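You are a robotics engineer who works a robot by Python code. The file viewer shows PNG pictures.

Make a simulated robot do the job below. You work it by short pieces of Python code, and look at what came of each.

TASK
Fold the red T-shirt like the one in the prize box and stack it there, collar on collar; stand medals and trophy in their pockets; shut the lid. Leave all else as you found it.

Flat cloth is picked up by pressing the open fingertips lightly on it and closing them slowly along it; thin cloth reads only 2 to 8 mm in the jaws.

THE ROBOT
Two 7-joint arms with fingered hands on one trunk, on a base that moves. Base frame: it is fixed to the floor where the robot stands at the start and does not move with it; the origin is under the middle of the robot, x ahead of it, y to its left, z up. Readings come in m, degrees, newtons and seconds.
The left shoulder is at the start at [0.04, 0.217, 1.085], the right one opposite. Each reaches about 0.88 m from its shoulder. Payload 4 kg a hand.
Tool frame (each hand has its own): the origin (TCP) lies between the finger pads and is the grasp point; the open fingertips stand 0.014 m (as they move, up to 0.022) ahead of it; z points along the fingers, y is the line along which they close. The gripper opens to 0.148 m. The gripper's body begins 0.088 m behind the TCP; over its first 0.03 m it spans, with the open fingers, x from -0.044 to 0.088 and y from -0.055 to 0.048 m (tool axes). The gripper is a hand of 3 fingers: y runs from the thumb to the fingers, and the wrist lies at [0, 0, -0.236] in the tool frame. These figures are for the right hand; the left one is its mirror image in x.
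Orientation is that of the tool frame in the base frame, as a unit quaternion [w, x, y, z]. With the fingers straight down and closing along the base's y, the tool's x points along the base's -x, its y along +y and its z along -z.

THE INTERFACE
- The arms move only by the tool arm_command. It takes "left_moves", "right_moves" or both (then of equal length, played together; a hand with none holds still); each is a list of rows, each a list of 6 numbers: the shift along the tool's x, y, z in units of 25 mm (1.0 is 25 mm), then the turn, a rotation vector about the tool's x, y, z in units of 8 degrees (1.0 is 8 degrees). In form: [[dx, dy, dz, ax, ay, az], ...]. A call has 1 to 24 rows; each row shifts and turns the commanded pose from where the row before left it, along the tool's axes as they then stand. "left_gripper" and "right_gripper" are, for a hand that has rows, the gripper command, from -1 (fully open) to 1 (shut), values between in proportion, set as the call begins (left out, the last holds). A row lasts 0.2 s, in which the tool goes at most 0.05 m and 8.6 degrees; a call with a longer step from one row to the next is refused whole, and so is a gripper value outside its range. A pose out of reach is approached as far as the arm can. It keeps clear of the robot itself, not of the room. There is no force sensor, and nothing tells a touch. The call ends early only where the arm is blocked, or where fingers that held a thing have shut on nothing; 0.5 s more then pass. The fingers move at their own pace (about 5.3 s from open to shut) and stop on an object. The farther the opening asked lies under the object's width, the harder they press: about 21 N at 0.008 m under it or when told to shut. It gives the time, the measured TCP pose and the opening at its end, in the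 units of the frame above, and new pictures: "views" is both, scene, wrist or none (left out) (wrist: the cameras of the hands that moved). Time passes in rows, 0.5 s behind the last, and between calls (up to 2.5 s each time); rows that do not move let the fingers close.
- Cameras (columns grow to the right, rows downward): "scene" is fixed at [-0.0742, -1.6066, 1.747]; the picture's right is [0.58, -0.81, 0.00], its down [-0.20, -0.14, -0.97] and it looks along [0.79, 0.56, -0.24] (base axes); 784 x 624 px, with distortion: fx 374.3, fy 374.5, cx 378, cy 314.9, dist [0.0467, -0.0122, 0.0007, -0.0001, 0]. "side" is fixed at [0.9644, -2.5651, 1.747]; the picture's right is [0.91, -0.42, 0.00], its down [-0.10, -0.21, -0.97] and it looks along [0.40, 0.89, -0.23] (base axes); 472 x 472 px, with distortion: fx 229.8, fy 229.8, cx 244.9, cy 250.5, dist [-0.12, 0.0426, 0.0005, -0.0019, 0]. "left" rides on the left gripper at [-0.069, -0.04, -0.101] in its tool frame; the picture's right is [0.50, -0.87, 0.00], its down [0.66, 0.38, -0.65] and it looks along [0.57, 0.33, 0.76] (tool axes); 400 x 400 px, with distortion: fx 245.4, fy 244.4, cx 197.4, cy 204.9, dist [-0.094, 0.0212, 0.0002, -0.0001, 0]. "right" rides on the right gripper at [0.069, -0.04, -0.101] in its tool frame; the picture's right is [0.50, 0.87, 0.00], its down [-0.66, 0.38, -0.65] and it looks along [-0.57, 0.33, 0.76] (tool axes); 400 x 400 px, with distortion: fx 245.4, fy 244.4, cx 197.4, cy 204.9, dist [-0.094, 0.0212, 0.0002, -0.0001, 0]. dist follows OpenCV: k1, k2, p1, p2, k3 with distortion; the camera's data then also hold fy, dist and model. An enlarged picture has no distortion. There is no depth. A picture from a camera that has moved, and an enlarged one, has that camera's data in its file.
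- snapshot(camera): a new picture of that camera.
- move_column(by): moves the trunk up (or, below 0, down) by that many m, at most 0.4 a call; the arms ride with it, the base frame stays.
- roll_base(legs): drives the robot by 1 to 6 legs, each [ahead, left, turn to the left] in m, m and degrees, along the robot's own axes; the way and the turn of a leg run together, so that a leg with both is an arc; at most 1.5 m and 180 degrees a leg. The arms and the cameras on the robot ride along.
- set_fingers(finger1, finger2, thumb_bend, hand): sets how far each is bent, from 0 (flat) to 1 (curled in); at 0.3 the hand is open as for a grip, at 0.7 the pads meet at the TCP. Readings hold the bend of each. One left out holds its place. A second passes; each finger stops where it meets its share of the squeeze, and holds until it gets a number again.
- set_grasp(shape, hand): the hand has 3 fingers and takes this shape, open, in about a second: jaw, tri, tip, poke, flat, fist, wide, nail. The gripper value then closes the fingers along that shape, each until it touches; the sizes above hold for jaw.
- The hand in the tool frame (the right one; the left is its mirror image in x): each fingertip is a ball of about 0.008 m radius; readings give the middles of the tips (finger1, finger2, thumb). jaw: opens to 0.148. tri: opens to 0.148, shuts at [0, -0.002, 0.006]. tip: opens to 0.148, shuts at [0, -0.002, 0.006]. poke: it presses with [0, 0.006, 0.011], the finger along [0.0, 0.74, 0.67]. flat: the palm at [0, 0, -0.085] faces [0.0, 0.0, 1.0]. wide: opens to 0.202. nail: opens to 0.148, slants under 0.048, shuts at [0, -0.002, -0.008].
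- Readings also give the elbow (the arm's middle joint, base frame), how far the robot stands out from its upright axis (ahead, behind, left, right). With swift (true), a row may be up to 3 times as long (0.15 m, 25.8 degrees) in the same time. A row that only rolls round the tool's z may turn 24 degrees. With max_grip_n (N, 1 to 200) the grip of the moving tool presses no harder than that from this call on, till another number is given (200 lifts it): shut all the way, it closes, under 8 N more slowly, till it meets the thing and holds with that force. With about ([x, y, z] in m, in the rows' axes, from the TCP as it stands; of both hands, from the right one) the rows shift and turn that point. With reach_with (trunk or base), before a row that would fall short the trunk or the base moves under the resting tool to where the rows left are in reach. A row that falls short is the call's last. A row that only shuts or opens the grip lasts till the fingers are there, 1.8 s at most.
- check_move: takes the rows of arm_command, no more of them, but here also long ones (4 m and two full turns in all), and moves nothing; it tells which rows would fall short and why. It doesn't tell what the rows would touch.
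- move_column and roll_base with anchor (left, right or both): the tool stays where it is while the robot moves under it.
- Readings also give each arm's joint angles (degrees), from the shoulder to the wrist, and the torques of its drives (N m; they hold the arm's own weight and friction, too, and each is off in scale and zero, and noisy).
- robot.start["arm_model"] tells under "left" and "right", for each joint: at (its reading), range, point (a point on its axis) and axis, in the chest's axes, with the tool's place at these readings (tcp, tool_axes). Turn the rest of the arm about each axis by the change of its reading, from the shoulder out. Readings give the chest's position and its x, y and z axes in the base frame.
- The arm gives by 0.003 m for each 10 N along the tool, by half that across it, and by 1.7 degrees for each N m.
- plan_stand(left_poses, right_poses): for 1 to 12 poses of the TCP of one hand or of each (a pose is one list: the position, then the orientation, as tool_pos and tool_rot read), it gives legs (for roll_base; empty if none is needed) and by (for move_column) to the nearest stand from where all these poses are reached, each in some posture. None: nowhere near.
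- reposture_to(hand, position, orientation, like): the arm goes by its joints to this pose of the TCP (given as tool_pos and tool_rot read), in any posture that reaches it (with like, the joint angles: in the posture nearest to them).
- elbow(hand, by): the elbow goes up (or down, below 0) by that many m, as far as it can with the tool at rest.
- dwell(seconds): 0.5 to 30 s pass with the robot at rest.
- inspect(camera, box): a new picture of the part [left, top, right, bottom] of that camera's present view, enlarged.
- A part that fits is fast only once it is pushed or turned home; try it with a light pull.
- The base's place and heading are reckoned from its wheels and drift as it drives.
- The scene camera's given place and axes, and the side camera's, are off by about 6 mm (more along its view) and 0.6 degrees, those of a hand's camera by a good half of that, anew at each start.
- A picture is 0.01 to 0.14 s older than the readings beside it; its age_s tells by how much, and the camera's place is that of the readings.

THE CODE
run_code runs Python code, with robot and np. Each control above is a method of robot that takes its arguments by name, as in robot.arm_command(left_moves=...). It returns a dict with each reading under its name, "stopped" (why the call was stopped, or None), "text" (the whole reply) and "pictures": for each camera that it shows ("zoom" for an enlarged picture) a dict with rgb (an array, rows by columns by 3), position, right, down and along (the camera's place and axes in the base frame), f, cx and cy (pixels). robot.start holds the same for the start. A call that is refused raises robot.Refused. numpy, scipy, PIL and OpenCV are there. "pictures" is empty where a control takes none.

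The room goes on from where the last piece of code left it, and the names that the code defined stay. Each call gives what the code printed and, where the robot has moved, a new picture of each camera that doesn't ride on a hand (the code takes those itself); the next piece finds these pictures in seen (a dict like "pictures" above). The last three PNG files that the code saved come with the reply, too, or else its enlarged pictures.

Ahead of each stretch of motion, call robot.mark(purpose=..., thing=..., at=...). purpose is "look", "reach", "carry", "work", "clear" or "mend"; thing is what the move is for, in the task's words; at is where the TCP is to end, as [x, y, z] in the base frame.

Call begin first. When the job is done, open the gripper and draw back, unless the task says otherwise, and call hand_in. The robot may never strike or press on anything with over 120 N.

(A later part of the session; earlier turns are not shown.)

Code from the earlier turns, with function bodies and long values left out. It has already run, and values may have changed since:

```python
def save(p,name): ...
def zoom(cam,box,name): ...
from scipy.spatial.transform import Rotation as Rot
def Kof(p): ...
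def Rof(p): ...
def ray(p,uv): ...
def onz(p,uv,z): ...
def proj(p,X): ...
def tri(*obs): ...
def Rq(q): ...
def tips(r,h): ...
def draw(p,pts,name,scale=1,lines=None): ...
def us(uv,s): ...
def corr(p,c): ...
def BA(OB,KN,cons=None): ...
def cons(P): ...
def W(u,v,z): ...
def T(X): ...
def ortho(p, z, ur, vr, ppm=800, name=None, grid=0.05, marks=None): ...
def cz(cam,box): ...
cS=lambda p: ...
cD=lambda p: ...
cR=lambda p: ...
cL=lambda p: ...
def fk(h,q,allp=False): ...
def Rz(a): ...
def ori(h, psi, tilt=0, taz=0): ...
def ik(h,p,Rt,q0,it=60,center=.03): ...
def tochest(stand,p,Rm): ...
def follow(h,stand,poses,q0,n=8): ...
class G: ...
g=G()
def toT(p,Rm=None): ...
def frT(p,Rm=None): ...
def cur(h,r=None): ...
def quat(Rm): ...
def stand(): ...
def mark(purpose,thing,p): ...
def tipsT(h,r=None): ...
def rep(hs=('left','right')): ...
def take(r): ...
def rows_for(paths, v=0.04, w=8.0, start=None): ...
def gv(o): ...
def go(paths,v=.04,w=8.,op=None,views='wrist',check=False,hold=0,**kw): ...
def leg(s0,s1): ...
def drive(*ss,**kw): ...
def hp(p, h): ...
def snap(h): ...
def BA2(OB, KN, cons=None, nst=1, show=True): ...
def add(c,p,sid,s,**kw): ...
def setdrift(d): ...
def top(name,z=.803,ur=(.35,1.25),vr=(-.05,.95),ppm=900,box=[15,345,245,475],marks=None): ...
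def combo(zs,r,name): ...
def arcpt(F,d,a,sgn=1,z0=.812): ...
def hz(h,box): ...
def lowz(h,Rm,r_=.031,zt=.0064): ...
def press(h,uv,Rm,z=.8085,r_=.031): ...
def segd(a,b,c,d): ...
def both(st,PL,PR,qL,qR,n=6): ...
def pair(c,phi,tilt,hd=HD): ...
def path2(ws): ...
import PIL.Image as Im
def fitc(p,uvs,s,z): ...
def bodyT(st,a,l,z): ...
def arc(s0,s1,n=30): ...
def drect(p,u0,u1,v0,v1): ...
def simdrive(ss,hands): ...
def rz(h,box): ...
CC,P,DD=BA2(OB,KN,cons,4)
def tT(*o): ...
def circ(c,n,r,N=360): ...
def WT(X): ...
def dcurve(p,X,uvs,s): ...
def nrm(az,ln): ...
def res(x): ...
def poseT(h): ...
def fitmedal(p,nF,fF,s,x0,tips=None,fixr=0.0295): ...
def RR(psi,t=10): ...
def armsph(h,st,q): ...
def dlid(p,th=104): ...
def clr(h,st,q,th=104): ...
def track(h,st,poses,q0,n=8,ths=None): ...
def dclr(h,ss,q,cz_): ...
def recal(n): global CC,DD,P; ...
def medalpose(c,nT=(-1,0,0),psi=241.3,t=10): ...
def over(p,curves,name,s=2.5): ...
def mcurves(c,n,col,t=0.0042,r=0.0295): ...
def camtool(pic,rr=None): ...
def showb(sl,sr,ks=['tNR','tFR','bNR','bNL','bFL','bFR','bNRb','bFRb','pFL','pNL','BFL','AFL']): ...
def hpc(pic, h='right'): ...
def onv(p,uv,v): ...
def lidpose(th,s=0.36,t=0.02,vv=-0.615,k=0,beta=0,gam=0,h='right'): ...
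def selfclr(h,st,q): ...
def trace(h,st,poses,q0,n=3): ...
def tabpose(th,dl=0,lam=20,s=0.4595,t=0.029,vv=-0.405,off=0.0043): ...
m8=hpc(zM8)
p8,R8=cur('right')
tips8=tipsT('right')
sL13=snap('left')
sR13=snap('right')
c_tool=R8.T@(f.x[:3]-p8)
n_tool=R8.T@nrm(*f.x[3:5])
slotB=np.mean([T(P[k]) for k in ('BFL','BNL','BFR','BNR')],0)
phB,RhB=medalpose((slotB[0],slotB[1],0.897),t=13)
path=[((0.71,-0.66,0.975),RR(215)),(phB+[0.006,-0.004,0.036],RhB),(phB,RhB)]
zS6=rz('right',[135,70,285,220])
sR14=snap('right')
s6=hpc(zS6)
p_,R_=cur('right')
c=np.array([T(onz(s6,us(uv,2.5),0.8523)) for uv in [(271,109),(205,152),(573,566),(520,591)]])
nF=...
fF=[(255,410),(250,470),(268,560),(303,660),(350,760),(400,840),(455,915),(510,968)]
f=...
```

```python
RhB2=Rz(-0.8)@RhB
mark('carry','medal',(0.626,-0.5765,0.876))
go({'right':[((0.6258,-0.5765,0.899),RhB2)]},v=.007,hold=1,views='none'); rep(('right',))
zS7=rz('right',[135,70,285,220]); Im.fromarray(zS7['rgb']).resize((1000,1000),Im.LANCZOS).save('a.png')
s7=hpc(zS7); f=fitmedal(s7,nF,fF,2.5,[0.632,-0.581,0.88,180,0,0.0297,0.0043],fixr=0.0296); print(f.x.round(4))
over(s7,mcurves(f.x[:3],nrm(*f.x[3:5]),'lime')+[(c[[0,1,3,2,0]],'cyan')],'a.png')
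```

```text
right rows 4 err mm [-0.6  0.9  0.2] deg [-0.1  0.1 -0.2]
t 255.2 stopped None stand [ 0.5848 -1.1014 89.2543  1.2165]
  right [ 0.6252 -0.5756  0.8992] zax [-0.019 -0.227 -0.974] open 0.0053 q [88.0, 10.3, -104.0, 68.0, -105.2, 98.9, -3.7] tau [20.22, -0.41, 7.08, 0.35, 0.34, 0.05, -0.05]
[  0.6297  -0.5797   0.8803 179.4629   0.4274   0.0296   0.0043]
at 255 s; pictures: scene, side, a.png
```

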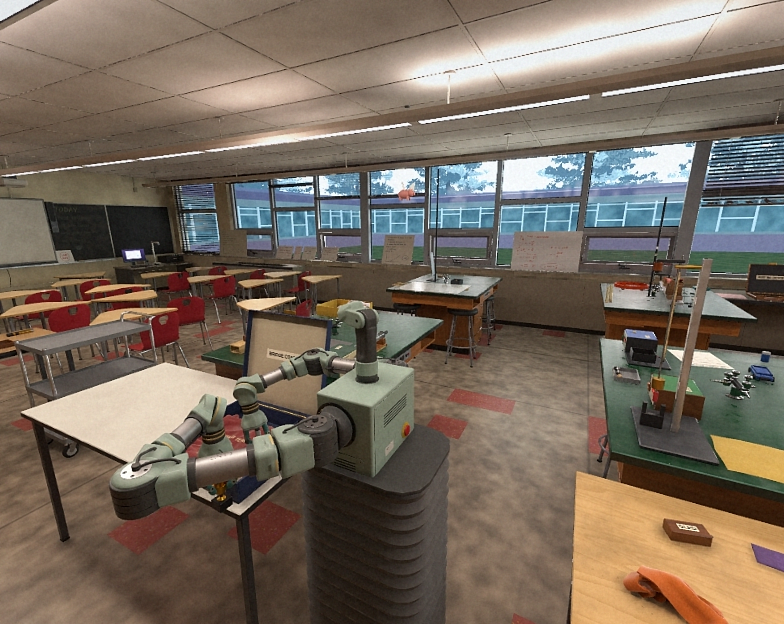

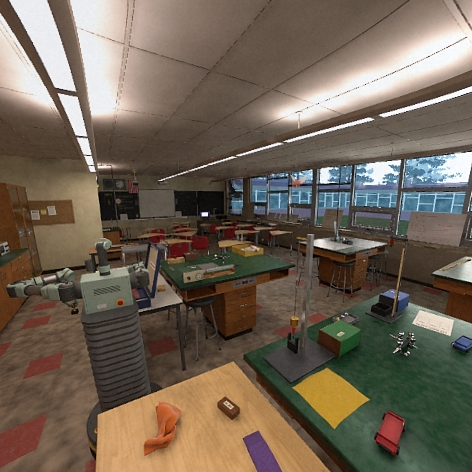

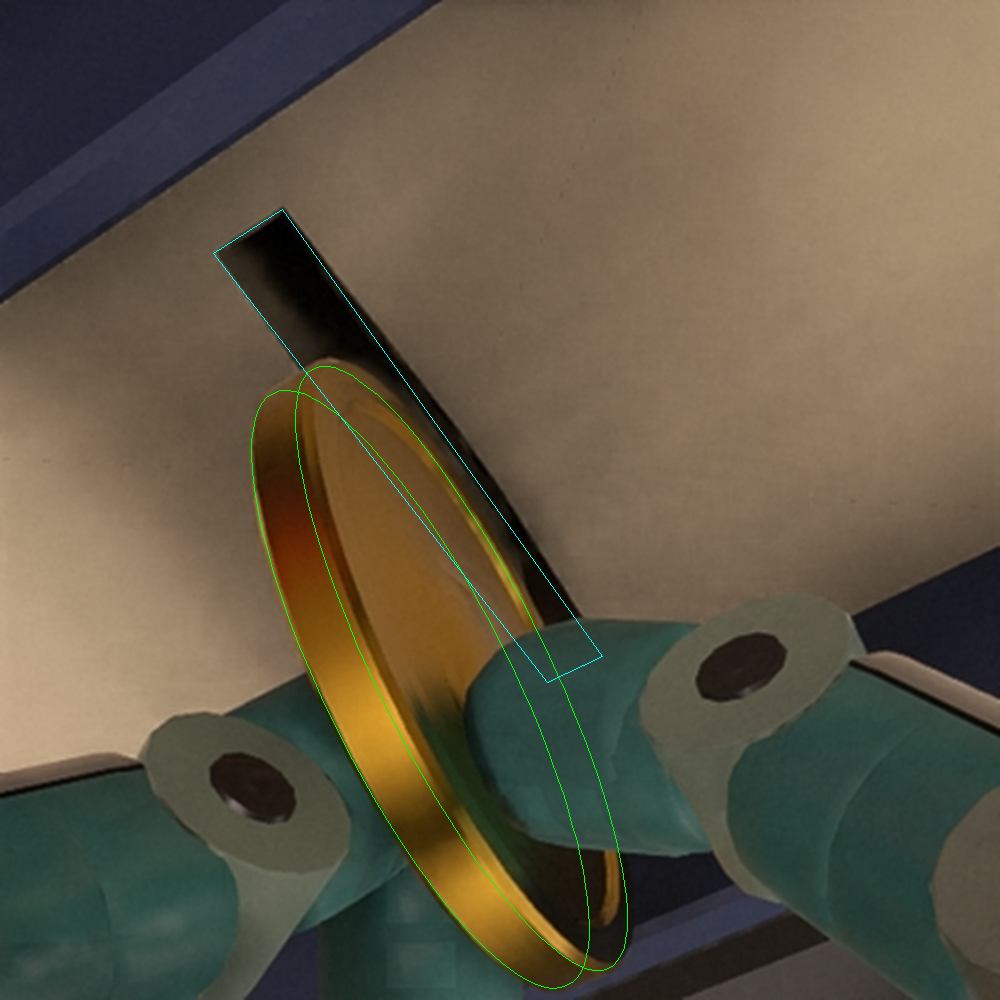

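```python
go({'right':[((0.6272,-0.5767,0.895),RhB2),((0.6272,-0.5767,0.879),RhB2)]},v=[.004,.005],views='none'); rep(('right',))
zS8=rz('right',[135,70,285,220]); Im.fromarray(zS8['rgb']).resize((1000,1000),Im.LANCZOS).save('a.png')
```

```text
right rows 6 err mm [-0.7  0.6 -0.4] deg [-0.1  0.1 -0.2]
t 256.9 stopped None stand [ 0.5848 -1.1014 89.2543  1.2165]
  right [ 0.6265 -0.5761  0.8786] zax [-0.019 -0.227 -0.974] open 0.0053 q [86.0, 10.1, -104.4, 67.1, -105.8, 97.1, -3.6] tau [20.25, -1.14, 7.27, 0.08, 0.39, 0.07, -0.06]
at 257 s; pictures: scene, side, a.png
```

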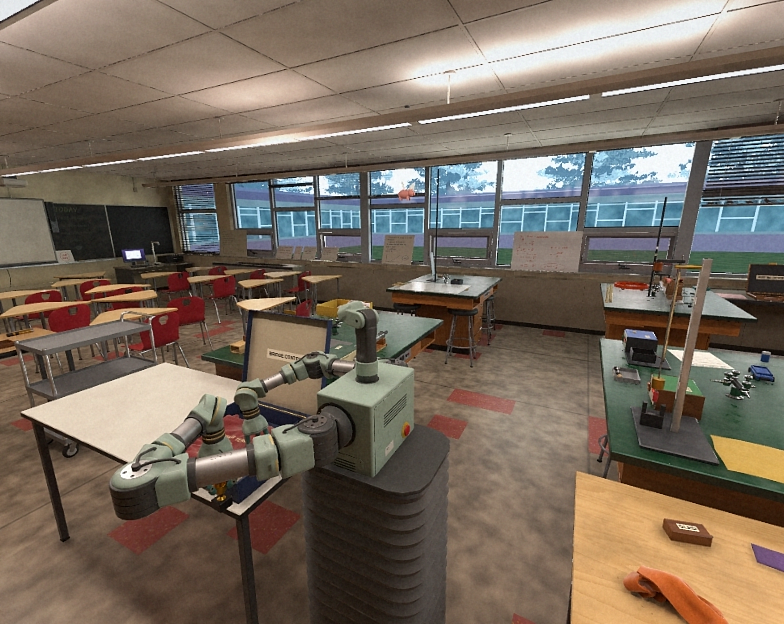

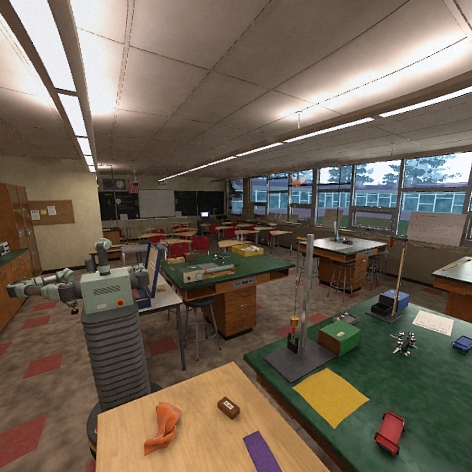

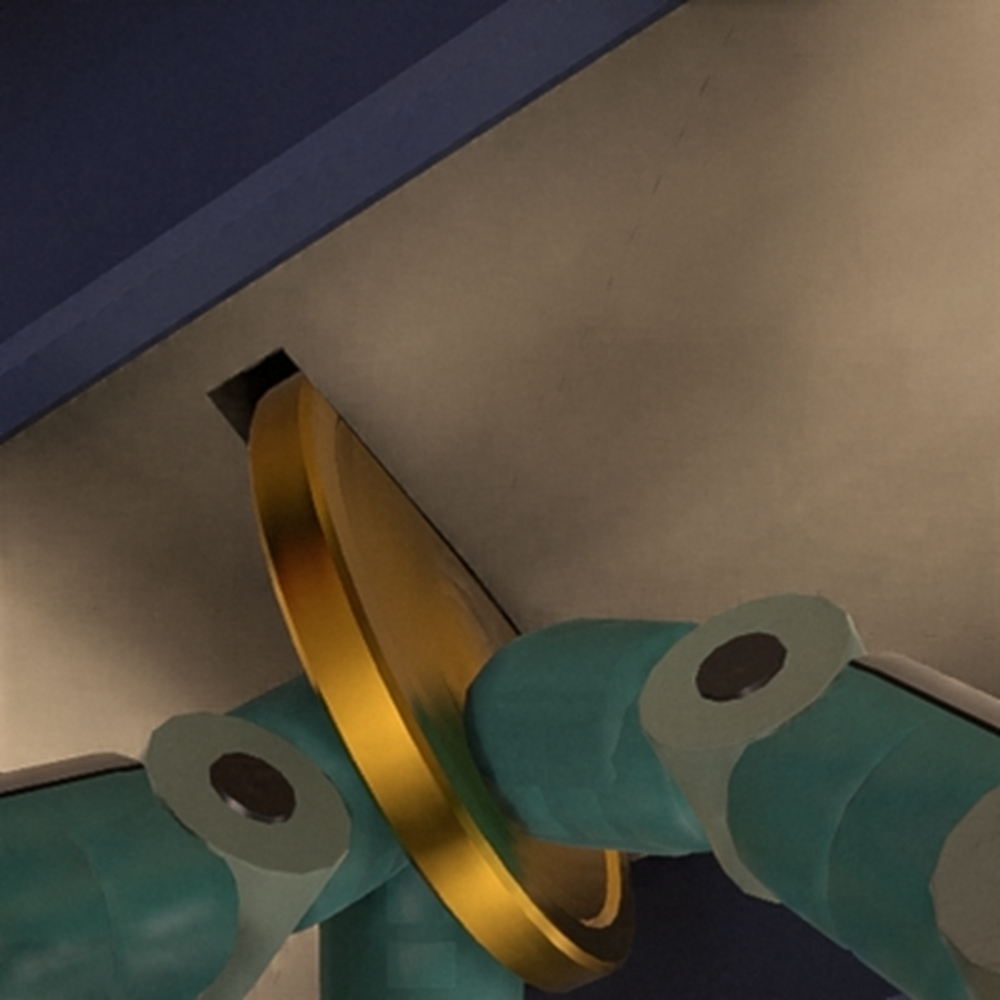

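```python
go({'right':[((0.6272,-0.5767,0.874),RhB2)]},v=.0025,views='none'); rep(('right',))
zS9=rz('right',[135,70,285,220]); Im.fromarray(zS9['rgb']).resize((800,800),Im.LANCZOS).save('a.png')
```

```text
right rows 2 err mm [-1.1  1.3  2.5] deg [-0.   0.1 -0.2]
t 257.6 stopped None stand [ 0.5848 -1.1014 89.2543  1.2165]
  right [ 0.6261 -0.5754  0.8765] zax [-0.02  -0.225 -0.974] open 0.0053 q [85.7, 9.9, -104.4, 66.5, -105.8, 96.9, -3.8] tau [18.34, -0.57, 5.9, 0.3, 0.22, -0.11, 0.0]
at 258 s; pictures: scene, side, a.png
```

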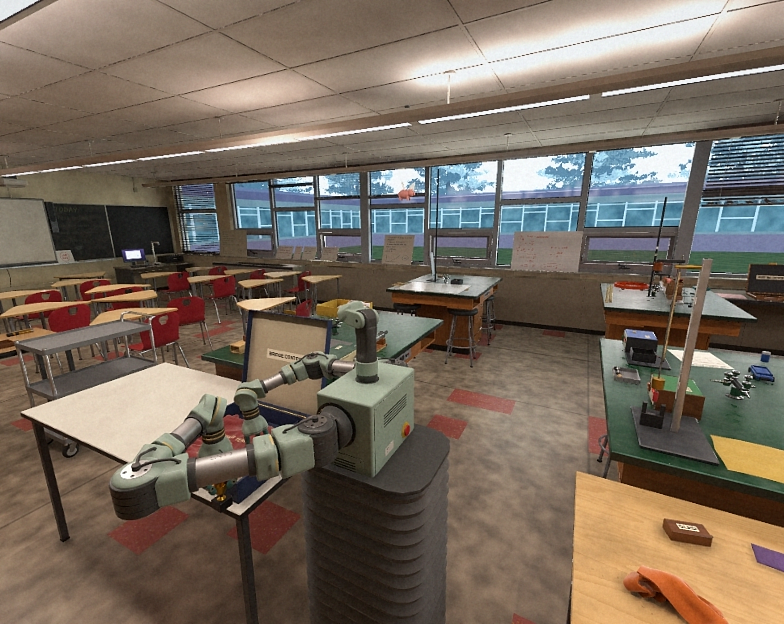

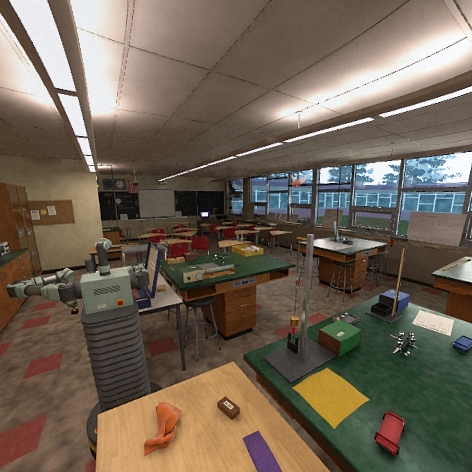

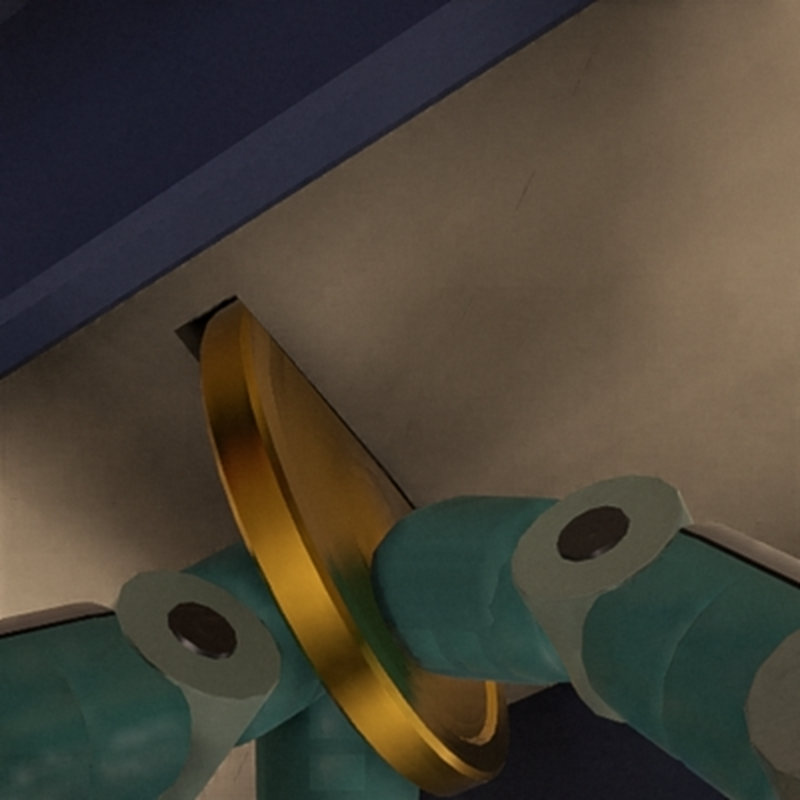

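```python
sR15=snap('right'); s15=hpc(sR15); p_,R_=cur('right')
def toolray(pic,uv):
    a=T(onz(pic,uv,0.5)); b=T(np.array(pic['position'])); return R_.T@(b-p_),R_.T@(a-b)
for nm,uv,rad,w in (('th last',(411,449),(0,-1),0.009),('th mid',(258,487),(0,-1),0.012),('f1 last',(595,404),(0.866,0.5),0.009),('f1 mid',(726,474),(0.866,0.5),0.012)):
    o,d=toolray(s15,us(uv,2.4)); n=np.array([1.,0,0]) if rad[0]==0 else np.array([0.5,-0.866,0]); t=(w-o@n)/(d@n); X=o+t*d
    print(nm,'r %.4f z %.4f'%(X[:2]@rad,X[2]))
print(g.r['right_fingertips'])
```

```text
th last r 0.0187 z -0.0163
th mid r 0.0407 z -0.0427
f1 last r 0.0305 z -0.0106
f1 mid r 0.0448 z -0.0429
[[0.0116, 0.0071, 0.0055], [-0.0052, 0.0029, 0.0048], [0.0, -0.0056, 0.0047]]
at 258 s; pictures: none, as the robot has not moved
```

```python
ths=[104,90,70,50,30,15,0]; qL=g.r['left_joint angles']
def sched(th,d0=14,d1=-12,l0=30,l1=38): f=th/104; return d1+(d0-d1)*f, l1+(l0-l1)*f
def swd(st,p,Rm):
    p2,R2=tochest(st,p,Rm); return np.linalg.norm(p2-0.236*R2[:,2]-np.array([0.04,0.217,0]))
for st_ in [(0.88,-0.925,90,1.2165),(0.88,-0.925,90,1.26),(0.86,-0.93,85,1.2165),(0.86,-0.93,85,1.26),(0.90,-0.925,90,1.2165),(0.88,-0.935,82,1.2165),(0.88,-0.935,82,1.25)]:
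    ps=[tabpose(th,*sched(th)) for th in ths]
    w,wa,sc,Q=trace('left',st_,ps,qL)
    print(st_,'err %.3f %.1f self %.3f'%(w,wa,sc),'sw %.3f %.3f'%(swd(st_,*ps[0]),swd(st_,*ps[-1])),Q[0],Q[3],Q[-1])
st=stand(); park=bodyT(st,0.17,-0.44,0.99)
q=track('right',st,[((0.627,-0.571,0.915),RhB2),((0.68,-0.64,0.97),RR(235)),((0.85,-0.82,0.99),RR(200,5)),(park,RR(170,0))],g.r['right_joint angles'])
ss=[tuple(st[:3]),(0.88,-0.93,87)]; dclr('right',ss,q,1.2165); dclr('left',ss,qL,1.2165); simdrive(ss,{}); print(selfclr('right',st,q))
```

```text
(0.88, -0.925, 90, 1.2165) err 0.000 0.0 self 0.126 sw 0.614 0.583 [ 135.  -19.  -99.   46. -105.  109.  119.] [ 103.   65.  -70.  109. -100.   80.  129.] [ 33.  68. -57.  61. -22.  72.  36.]
(0.88, -0.925, 90, 1.26) err 0.000 0.0 self 0.136 sw 0.592 0.604 [ 131.  -16.  -98.   57. -108.  105.  129.] [  96.   68.  -68.  113. -102.   75.  131.] [ 31.  62. -55.  52. -27.  78.  31.]
(0.86, -0.93, 85, 1.2165) err 0.000 0.0 self 0.130 sw 0.616 0.565 [ 134.  -18. -101.   45. -107.  111.  119.] [ 103.   70.  -68.  113. -103.   82.  133.] [ 31.  76. -67.  69.  -5.  67.  26.]
(0.86, -0.93, 85, 1.26) err 0.000 0.0 self 0.140 sw 0.595 0.586 [ 130.  -15. -100.   56. -110.  107.  130.] [  95.   72.  -66.  117. -104.   76.  136.] [ 27.  69. -63.  60.  -9.  72.  24.]
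(0.9, -0.925, 90, 1.2165) err 0.000 0.0 self 0.136 sw 0.601 0.597 [ 135.  -15.  -98.   53. -106.  108.  122.] [103.  67. -70. 107. -98.  81. 125.] [ 35.  67. -58.  55. -25.  78.  34.]
(0.88, -0.935, 82, 1.2165) err 0.000 0.0 self 0.146 sw 0.597 0.578 [ 134.  -10. -101.   55. -108.  111.  124.] [ 104.   75.  -67.  112. -101.   84.  129.] [ 34.  78. -76.  64.   0.  75.  20.]
(0.88, -0.935, 82, 1.25) err 0.000 0.0 self 0.151 sw 0.580 0.594 [ 131.   -8. -100.   62. -111.  108.  131.] [  97.   78.  -66.  116. -102.   78.  131.] [ 30.  73. -73.  57.  -2.  78.  18.]
   right [ 0.627 -0.571  0.915] [  91.    8. -108.   64. -100.   98.   -7.] err 0.000 lid (np.float64(0.092), 'up')
   right [ 0.68 -0.64  0.97] [  99.   24. -106.   95. -102.   95.   13.] err 0.000 lid (np.float64(0.054), 'up')
   right [ 0.85 -0.82  0.99] [  95.   67.  -95.  144. -117.  104.   53.] err 0.000 lid (np.float64(0.05), 'up')
   right [ 1.027 -0.937  0.99 ] [  49.  118.  -64.  144. -112.   82.   47.] err 0.025 lid (np.float64(0.132), 'hand')
   drive right [(np.float64(0.207), 'fore')]
   drive left [(np.float64(0.22), 'hand')]
[ 0.88 -0.93 87.  ] col-table 0.024 base-leg 0.095 back 0.189 {}
0.21320143946681275
at 258 s; pictures: none, as the robot has not moved
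```

```python
Qs=(0.885,-0.935,84,1.2165)
def clr2(h,st,q,th): return min((round(dlid(p,th)-r,3),n) for p,r,n in armsph(h,st,q) if n!='hand')
ths=[104,97,90,80,70,60,50,40,30,20,10,0]
w,wa,sc,Q=trace('left',Qs,[tabpose(th,*sched(th)) for th in ths],qL)
for th,q in zip(ths,Q): print(th,q,clr2('left',Qs,q,th),armsph('left',Qs,q)[10][0].round(2))
park=bodyT(st,0.22,-0.48,0.99)
pk=[((0.68,-0.65,0.965),RR(235)),(bodyT(st,0.35,-0.27,0.98),RR(205,5)),(park,RR(180,0))]
q=track('right',st,[((0.627,-0.571,0.915),RhB2)]+pk,g.r['right_joint angles'])
ss=[tuple(st[:3]),Qs[:3]]; dclr('right',ss,q,1.2165); dclr('left',ss,qL,1.2165); simdrive(ss,{})
```

```text
104 [ 134.  -12. -101.   53. -108.  110.  123.] (np.float64(0.037), 'cam') [ 0.8  -0.63  1.46]
97 [ 135.    1.  -98.   69. -107.  105.  131.] (np.float64(0.036), 'cam') [ 0.72 -0.62  1.47]
90 [ 134.   13.  -94.   81. -108.  103.  136.] (np.float64(0.036), 'cam') [ 0.65 -0.61  1.47]
80 [ 131.   29.  -88.   94. -110.  101.  139.] (np.float64(0.038), 'cam') [ 0.55 -0.61  1.44]
70 [ 124.   45.  -81.  103. -111.   99.  138.] (np.float64(0.036), 'cam') [ 0.46 -0.62  1.38]
60 [ 115.   59.  -73.  109. -109.   94.  134.] (np.float64(0.036), 'cam') [ 0.4  -0.66  1.32]
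50 [ 101.   73.  -65.  111. -101.   84.  128.] (np.float64(0.035), 'cam') [ 0.35 -0.71  1.26]
40 [ 84.  84. -61. 108. -86.  68. 117.] (np.float64(0.033), 'cam') [ 0.32 -0.77  1.22]
30 [ 67.  92. -61. 102. -61.  53.  96.] (np.float64(0.039), 'cam') [ 0.31 -0.82  1.23]
20 [ 53.  92. -66.  93. -30.  50.  65.] (np.float64(0.03), 'cam') [ 0.31 -0.82  1.22]
10 [ 39.  86. -66.  80. -12.  59.  39.] (np.float64(0.03), 'cam') [ 0.32 -0.8   1.18]
0 [ 27.  74. -61.  61. -10.  74.  27.] (np.float64(0.034), 'cam') [ 0.34 -0.77  1.11]
   right [ 0.627 -0.571  0.915] [  91.    8. -108.   64. -100.   98.   -7.] err 0.000 lid (np.float64(0.092), 'up')
   right [ 0.68  -0.65   0.965] [  98.   24. -106.   97. -102.   94.   15.] err 0.000 lid (np.float64(0.052), 'up')
   right [ 0.859 -0.755  0.98 ] [  96.   62.  -99.  130. -116.  102.   39.] err 0.000 lid (np.float64(0.044), 'cam')
   right [ 1.068 -0.888  0.99 ] [  51.  111.  -62.  133. -113.   90.   28.] err 0.000 lid (np.float64(0.074), 'cam')
   drive right [(np.float64(0.189), 'fore')]
   drive left [(np.float64(0.195), 'hand')]
[ 0.885 -0.935 84.   ] col-table 0.021 base-leg 0.096 back 0.189 {}
at 258 s; pictures: none, as the robot has not moved
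```

```python
mark('clear','medal',park)
go({'right':[((0.6268,-0.576,0.877),RhB2)]},v=.004,op={'right':0.022},hold=3,views='none')
go({'right':[((0.6268,-0.570,0.915),RhB2)]},v=.015,op={'right':0.034},views='none')
sR16=snap('right'); Im.fromarray(sR16['rgb']).resize((960,960),Im.LANCZOS).save('c.png')
pk=[((0.68,-0.655,0.965),RR(235)),(bodyT(st,0.33,-0.27,0.98),RR(205,5)),(park,RR(180,0))]
go({'right':pk},v=[.03,.04,.04],op={'right':0.07},views='none'); rep()
```

```text
right rows 4 err mm [-0.8  1.1 -0.2] deg [-0.1  0.1 -0.2]
right rows 3 err mm [-1.1  1.  -0.1] deg [-0.   0.1 -0.2]
right rows 16 err mm [-1.  -0.3  0.1] deg [-0.3  0.1 -0. ]
t 264.8 stopped None stand [ 0.5848 -1.1014 89.2543  1.2167]
  left [ 0.335  -0.7188  0.9992] zax [ 0.003  0.    -1.   ] open 0.0357 q [88.8, 57.3, -84.4, 129.1, -125.8, 115.0, 132.5] tau [16.37, -0.52, 5.87, 2.05, 0.02, 0.32, -0.03]
  right [ 1.0667 -0.888   0.9901] zax [-0.002 -0.006 -1.   ] open 0.0686 q [102.9, 108.7, -96.8, 134.0, -129.7, 119.6, 14.5] tau [1.34, -4.13, 7.02, 0.66, 0.27, 0.09, -0.03]
at 265 s; pictures: scene, side, c.png
```

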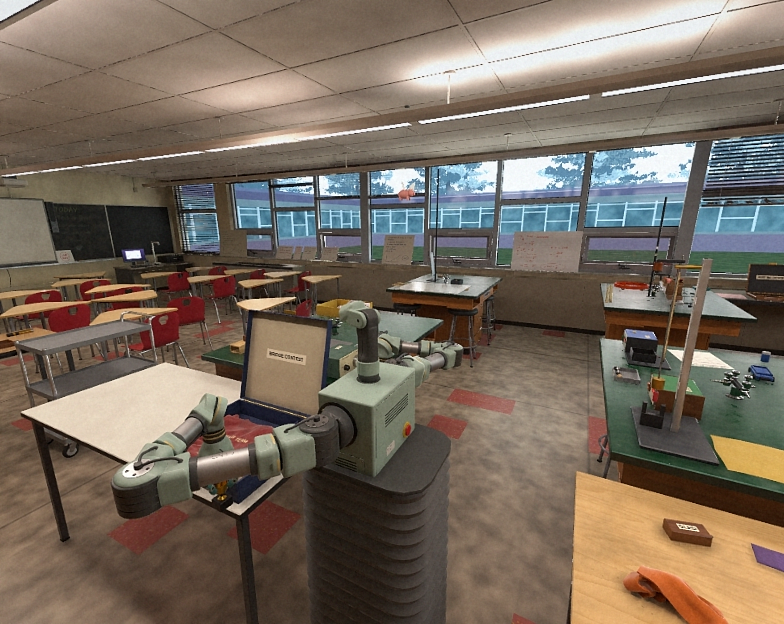

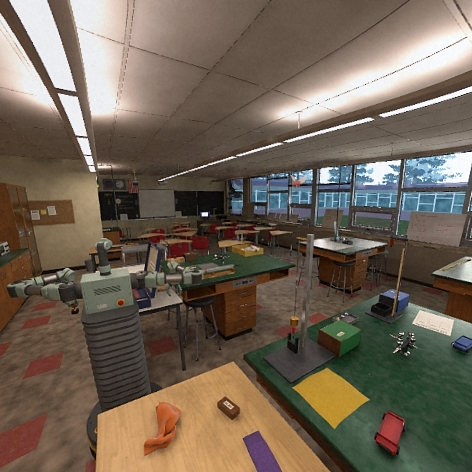

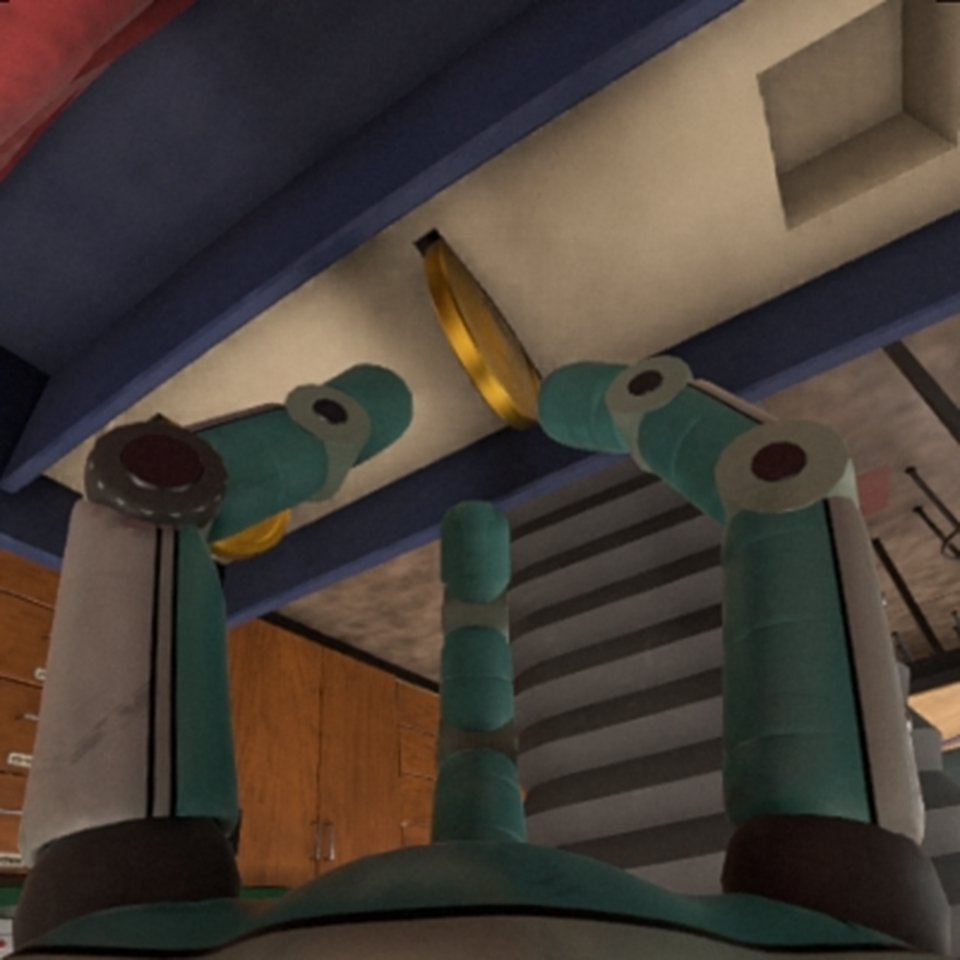

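```python
mark('carry','trophy',(0.7415,-0.58,0.93))
print(T(np.array(g.r['right_elbow'])))
drive((0.885,-0.94,84))
sL17=snap('left'); sR17=snap('right'); showb(sL17,sR17,['tNR','tFR','bNR','bNL','bFL','bFR','bNRb','bFRb','pFL','pNL','lidR'])
```

```text
[ 1.1517 -1.1711  1.194 ]
t 267.5 stopped None stand [ 0.8824 -0.9405 84.6543  1.2167]
  left [ 0.6664 -0.5348  0.9991] zax [-0.    -0.003 -1.   ] open 0.0357 q [88.8, 57.2, -84.4, 129.0, -125.8, 115.0, 132.5] tau [16.33, 0.13, 6.18, 2.14, 0.0, 0.41, 0.0]
  right [ 1.3795 -0.7691  0.9895] zax [-0.004 -0.005 -1.   ] open 0.0686 q [102.9, 108.6, -96.8, 134.0, -129.7, 119.6, 14.5] tau [0.7, -3.26, 7.03, 0.81, 0.18, 0.11, -0.13]
left {'bFL': [431.0, 781.0], 'bFRb': [2.0, 269.0], 'pFL': [259.0, 309.0], 'pNL': [344.0, 260.0]}
right {'tNR': [466.0, 860.0], 'tFR': [355.0, 521.0], 'bNR': [438.0, 915.0], 'bNL': [132.0, 915.0], 'bFR': [373.0, 804.0], 'bNRb': [439.0, 856.0], 'bFRb': [382.0, 722.0], 'pFL': [337.0, 824.0], 'pNL': [348.0, 838.0]}
at 267 s; pictures: scene, side, a.png, b.png
```

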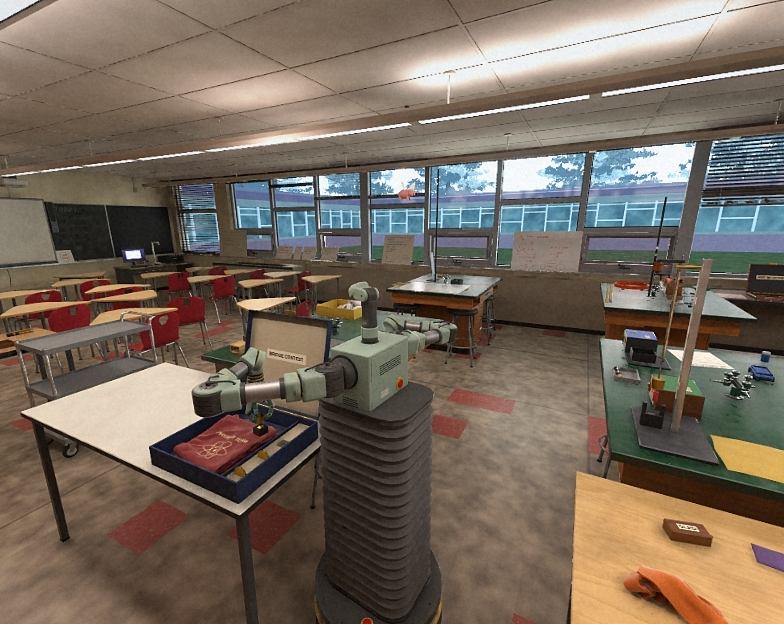

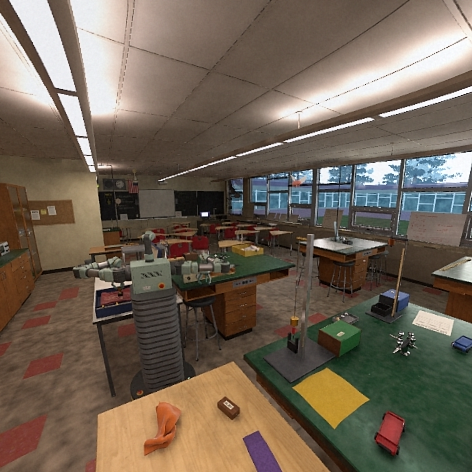

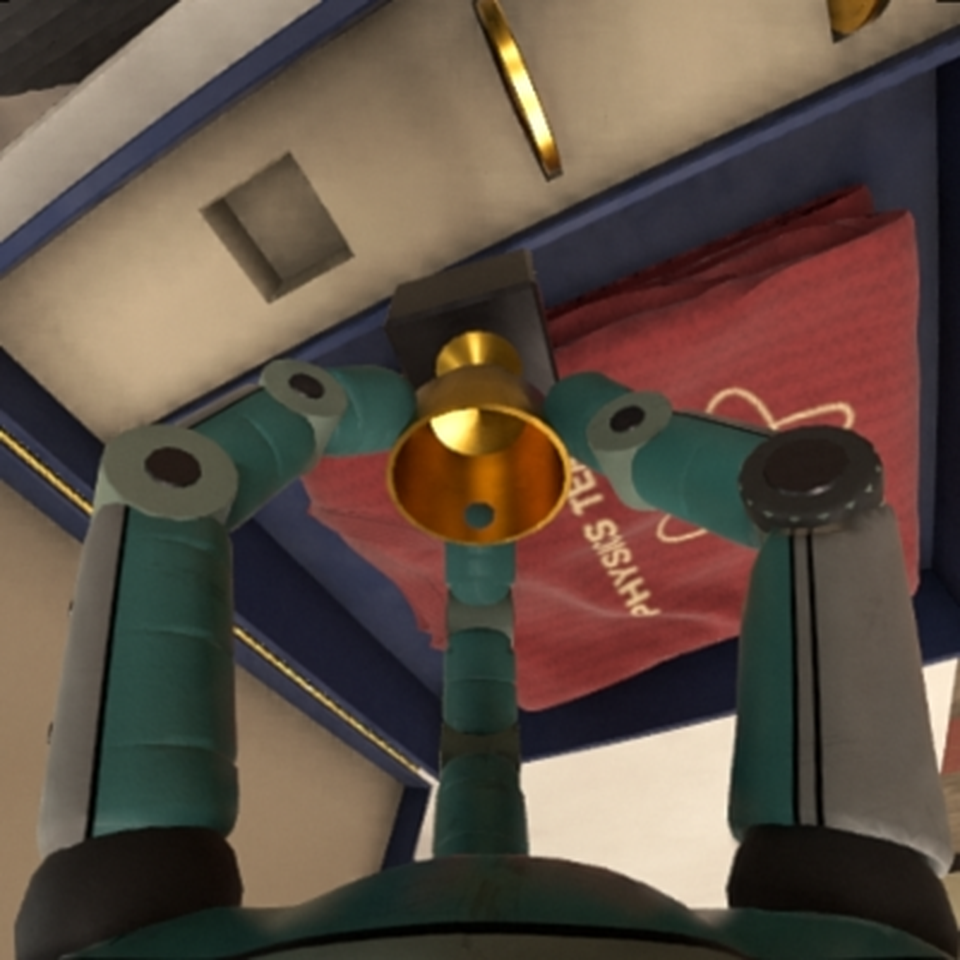

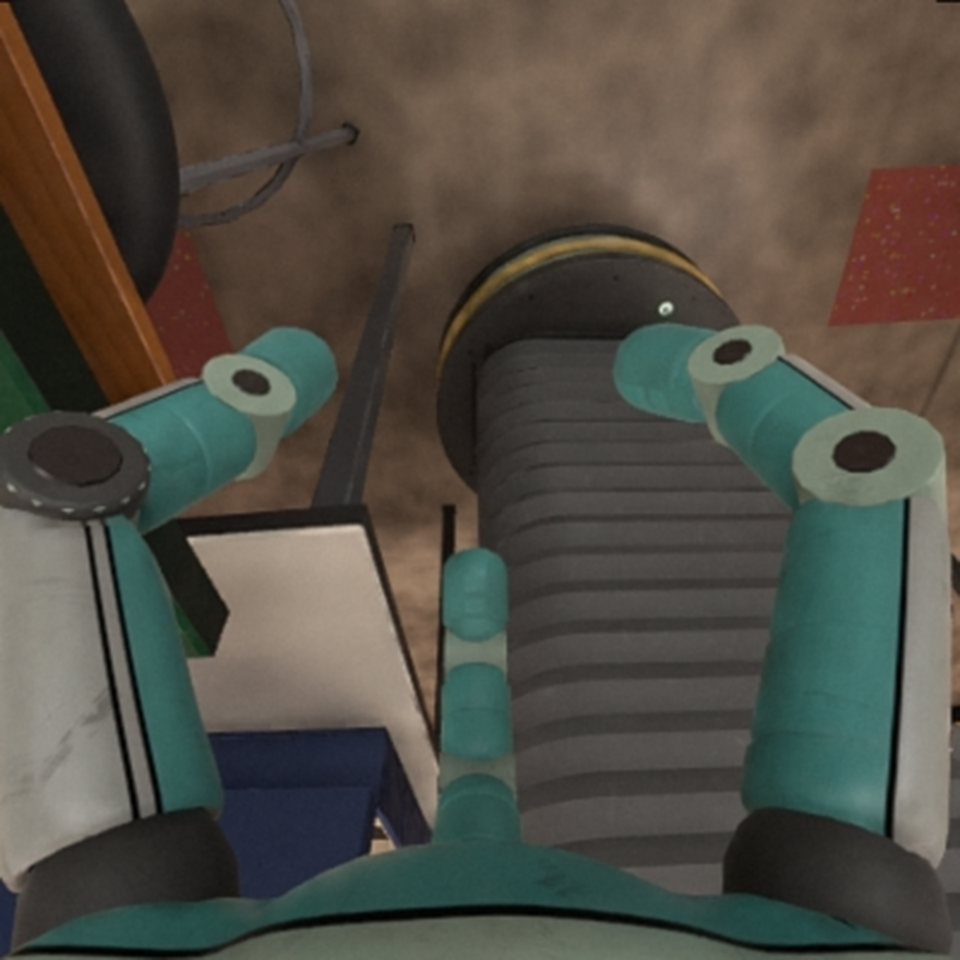

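```python
add('L',sL17,9,2.4,pFL=(270,304),pNL=(355,255),BFL=(548,182),BNL=(563,177),AFL=(833,43),bFL=(432,778))
add('R',sR17,9,2.4,tFR=(361,524),bFRb=(386,727))
recal(9)
zT=rz('left',[130,90,270,230]); Im.fromarray(zT['rgb']).resize((1000,1000),Im.LANCZOS).save('a.png')
zP=rz('left',[70,50,160,140]); Im.fromarray(zP['rgb']).resize((1000,1000),Im.LANCZOS).save('b.png')
rep(('left',))
q=g.r['left_tool_rot']; Rm=Rot.from_quat([q[1],q[2],q[3],q[0]]).as_matrix(); print(Rm.T@(np.array(zT['position'])-np.array(g.r['left_tool_pos'])))
```

```text
cost 39.29245865140603 big: []
stand [ 0.8903 -0.94   85.0855  1.2167] drift [-0.0369 -0.0411] 2.79
t 267.5 stopped None stand [ 0.8903 -0.94   85.0855  1.2167]
  left [ 0.6712 -0.5359  0.9991] zax [-0.    -0.003 -1.   ] open 0.0357 q [88.8, 57.2, -84.4, 129.0, -125.8, 115.0, 132.5] tau [16.33, 0.13, 6.18, 2.14, 0.0, 0.41, 0.0]
[-0.0677 -0.0388 -0.1018]
at 267 s; pictures: a.png, b.png
```

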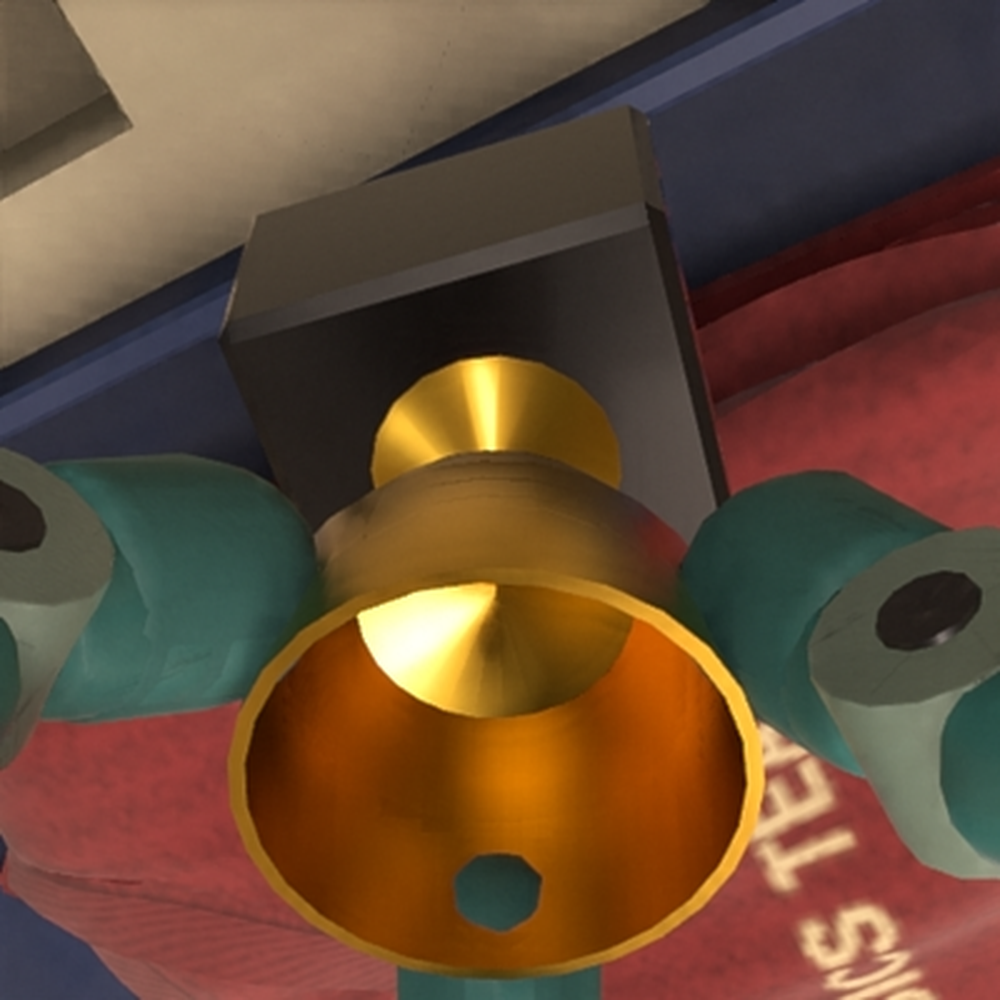

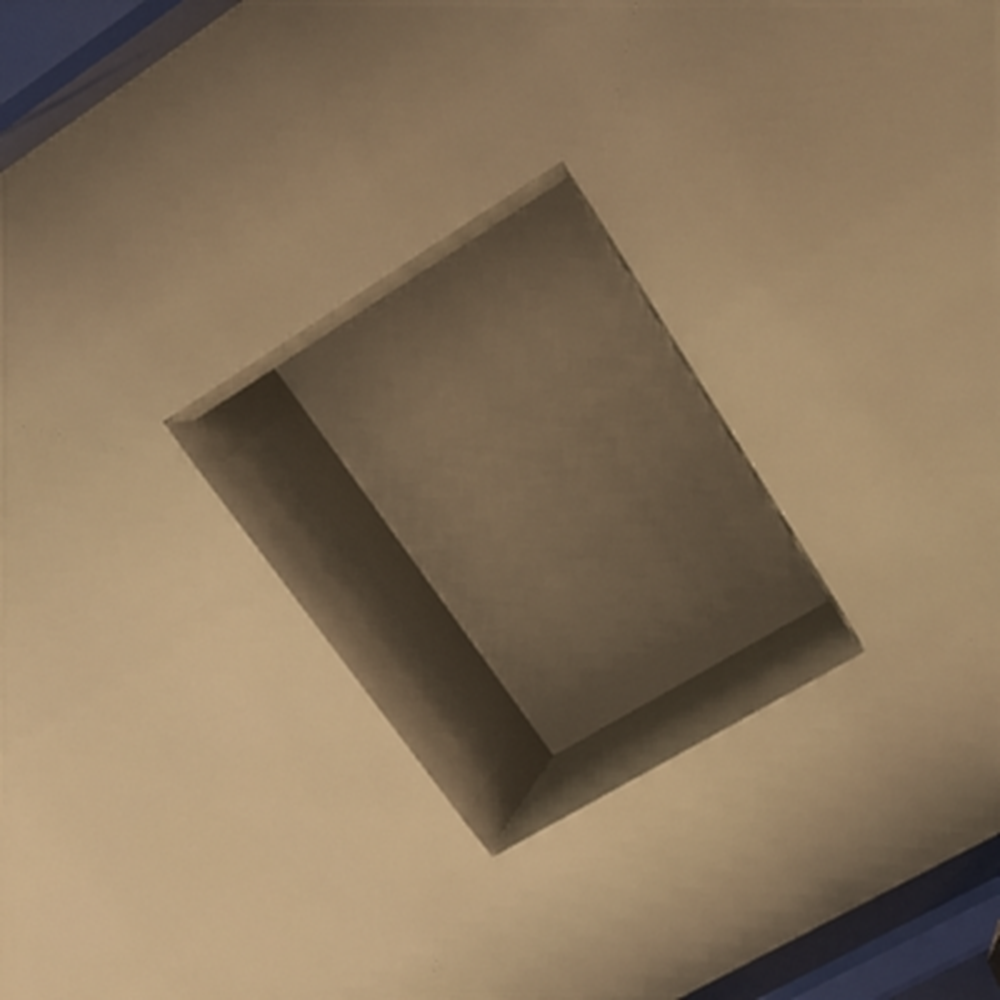

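```python
tT_=hpc(zT,'left'); tP=hpc(zP,'left'); p_,R_=cur('left')
pc_=np.array([T(onz(tP,us(uv,2.5),0.8525)) for uv in [(493,856),(865,650),(563,161),(163,421)]]); print(pc_.round(4),pc_.mean(0).round(4),[np.linalg.norm(pc_[i]-pc_[i-1]).round(4) for i in range(4)])
ang=lambda a,b: np.degrees(np.arctan2(b[1]-a[1],b[0]-a[0]))
print([ang(pc_[i-1],pc_[i]).round(1) for i in range(4)])
zb=p_[2]-0.0737
B=[T(onz(tT_,us(uv,2.5),zb+0.001)) for uv in [(250,214),(646,103)]]; Tp=[T(onz(tT_,us(uv,2.5),zb+0.0255)) for uv in [(217,334),(663,203),(731,497)]]
print(np.round(B,4),np.linalg.norm(B[1]-B[0]),ang(*B)); print(np.round(Tp,4),np.linalg.norm(Tp[1]-Tp[0]),ang(Tp[0],Tp[1]),ang(Tp[1],Tp[2]))
def ctr(a,b):
    d=(b-a)[:2]; L=np.linalg.norm(d); n=np.array([d[1],-d[0]])/L; return (a+b)[:2]/2+n*L/2
print('bottom ctr',ctr(*B)-p_[:2],'top ctr',ctr(*Tp[:2])-p_[:2],'rim',fitc(tT_,[(229,780),(765,775),(490,568),(500,976),(300,630),(690,620),(310,920),(690,915)],2.5,zb+0.077)[0]-p_[:2], fitc(tT_,[(229,780),(765,775),(490,568),(500,976),(300,630),(690,620),(310,920),(690,915)],2.5,zb+0.077)[1])
print(tipsT('left').mean(0)-p_, R_)
```

```text
[[ 0.7632 -0.5587  0.8525]
 [ 0.7168 -0.559   0.8525]
 [ 0.7169 -0.6054  0.8525]
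 [ 0.7635 -0.6052  0.8525]] [ 0.7401 -0.5821  0.8525] [np.float64(0.0465), np.float64(0.0464), np.float64(0.0464), np.float64(0.0466)]
[np.float64(90.4), np.float64(-179.6), np.float64(-89.8), np.float64(0.3)]
[[ 0.6864 -0.5617  0.9264]
 [ 0.6455 -0.5539  0.9264]] 0.041604881530340754 169.11676944158674
[[ 0.6877 -0.5603  0.9509]
 [ 0.6459 -0.5533  0.9509]
 [ 0.6511 -0.5232  0.9509]] 0.04235527252197552 170.47748300066243 80.2861228341971
bottom ctr [-0.0014 -0.0014] top ctr [-0.0009 -0.    ] rim [-0.0014 -0.0018] 0.0199
[ 0.0005 -0.0004 -0.0049] [[-0.0625  0.998  -0.    ]
 [ 0.998   0.0625 -0.0028]
 [-0.0028 -0.0002 -1.    ]]
at 267 s; pictures: none, as the robot has not moved
```

```python
RT=Rz(10.3)@ori('left',63.6)
path=[((0.733,-0.575,0.968),RT),((0.7412,-0.5806,0.932),RT)]
track('left',stand(),path+[((0.7412,-0.5806,0.90),RT)],g.r['left_joint angles'])
mark('carry','trophy',(0.7412,-0.5806,0.902))
go({'left':path},v=[.022,.012],hold=1,views='none'); rep(('left',))
zT2=rz('left',[130,70,270,210]); Im.fromarray(zT2['rgb']).resize((1000,1000),Im.LANCZOS).save('a.png')
```

```text
left [ 0.733 -0.575  0.968] [  84.   47.  -86.  134. -130.  113.  159.] err 0.000 lid (np.float64(0.126), 'hand')
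   left [ 0.741 -0.581  0.932] [  77.   45.  -85.  134. -137.  114.  160.] err 0.000 lid (np.float64(0.109), 'hand')
   left [ 0.741 -0.581  0.9  ] [  71.   45.  -86.  133. -142.  113.  159.] err 0.000 lid (np.float64(0.102), 'hand')
left rows 9 err mm [-0.4 -1.1  0. ] deg [ 0.   0.  -0.1]
t 269.6 stopped None stand [ 0.8903 -0.94   85.0855  1.2167]
  left [ 0.7408 -0.5817  0.932 ] zax [ 0.  0. -1.] open 0.035 q [76.8, 45.7, -85.0, 136.5, -137.6, 114.5, 161.2] tau [16.0, 0.08, 5.47, 3.23, -0.06, 0.24, -0.05]
at 270 s; pictures: scene, side, a.png
```

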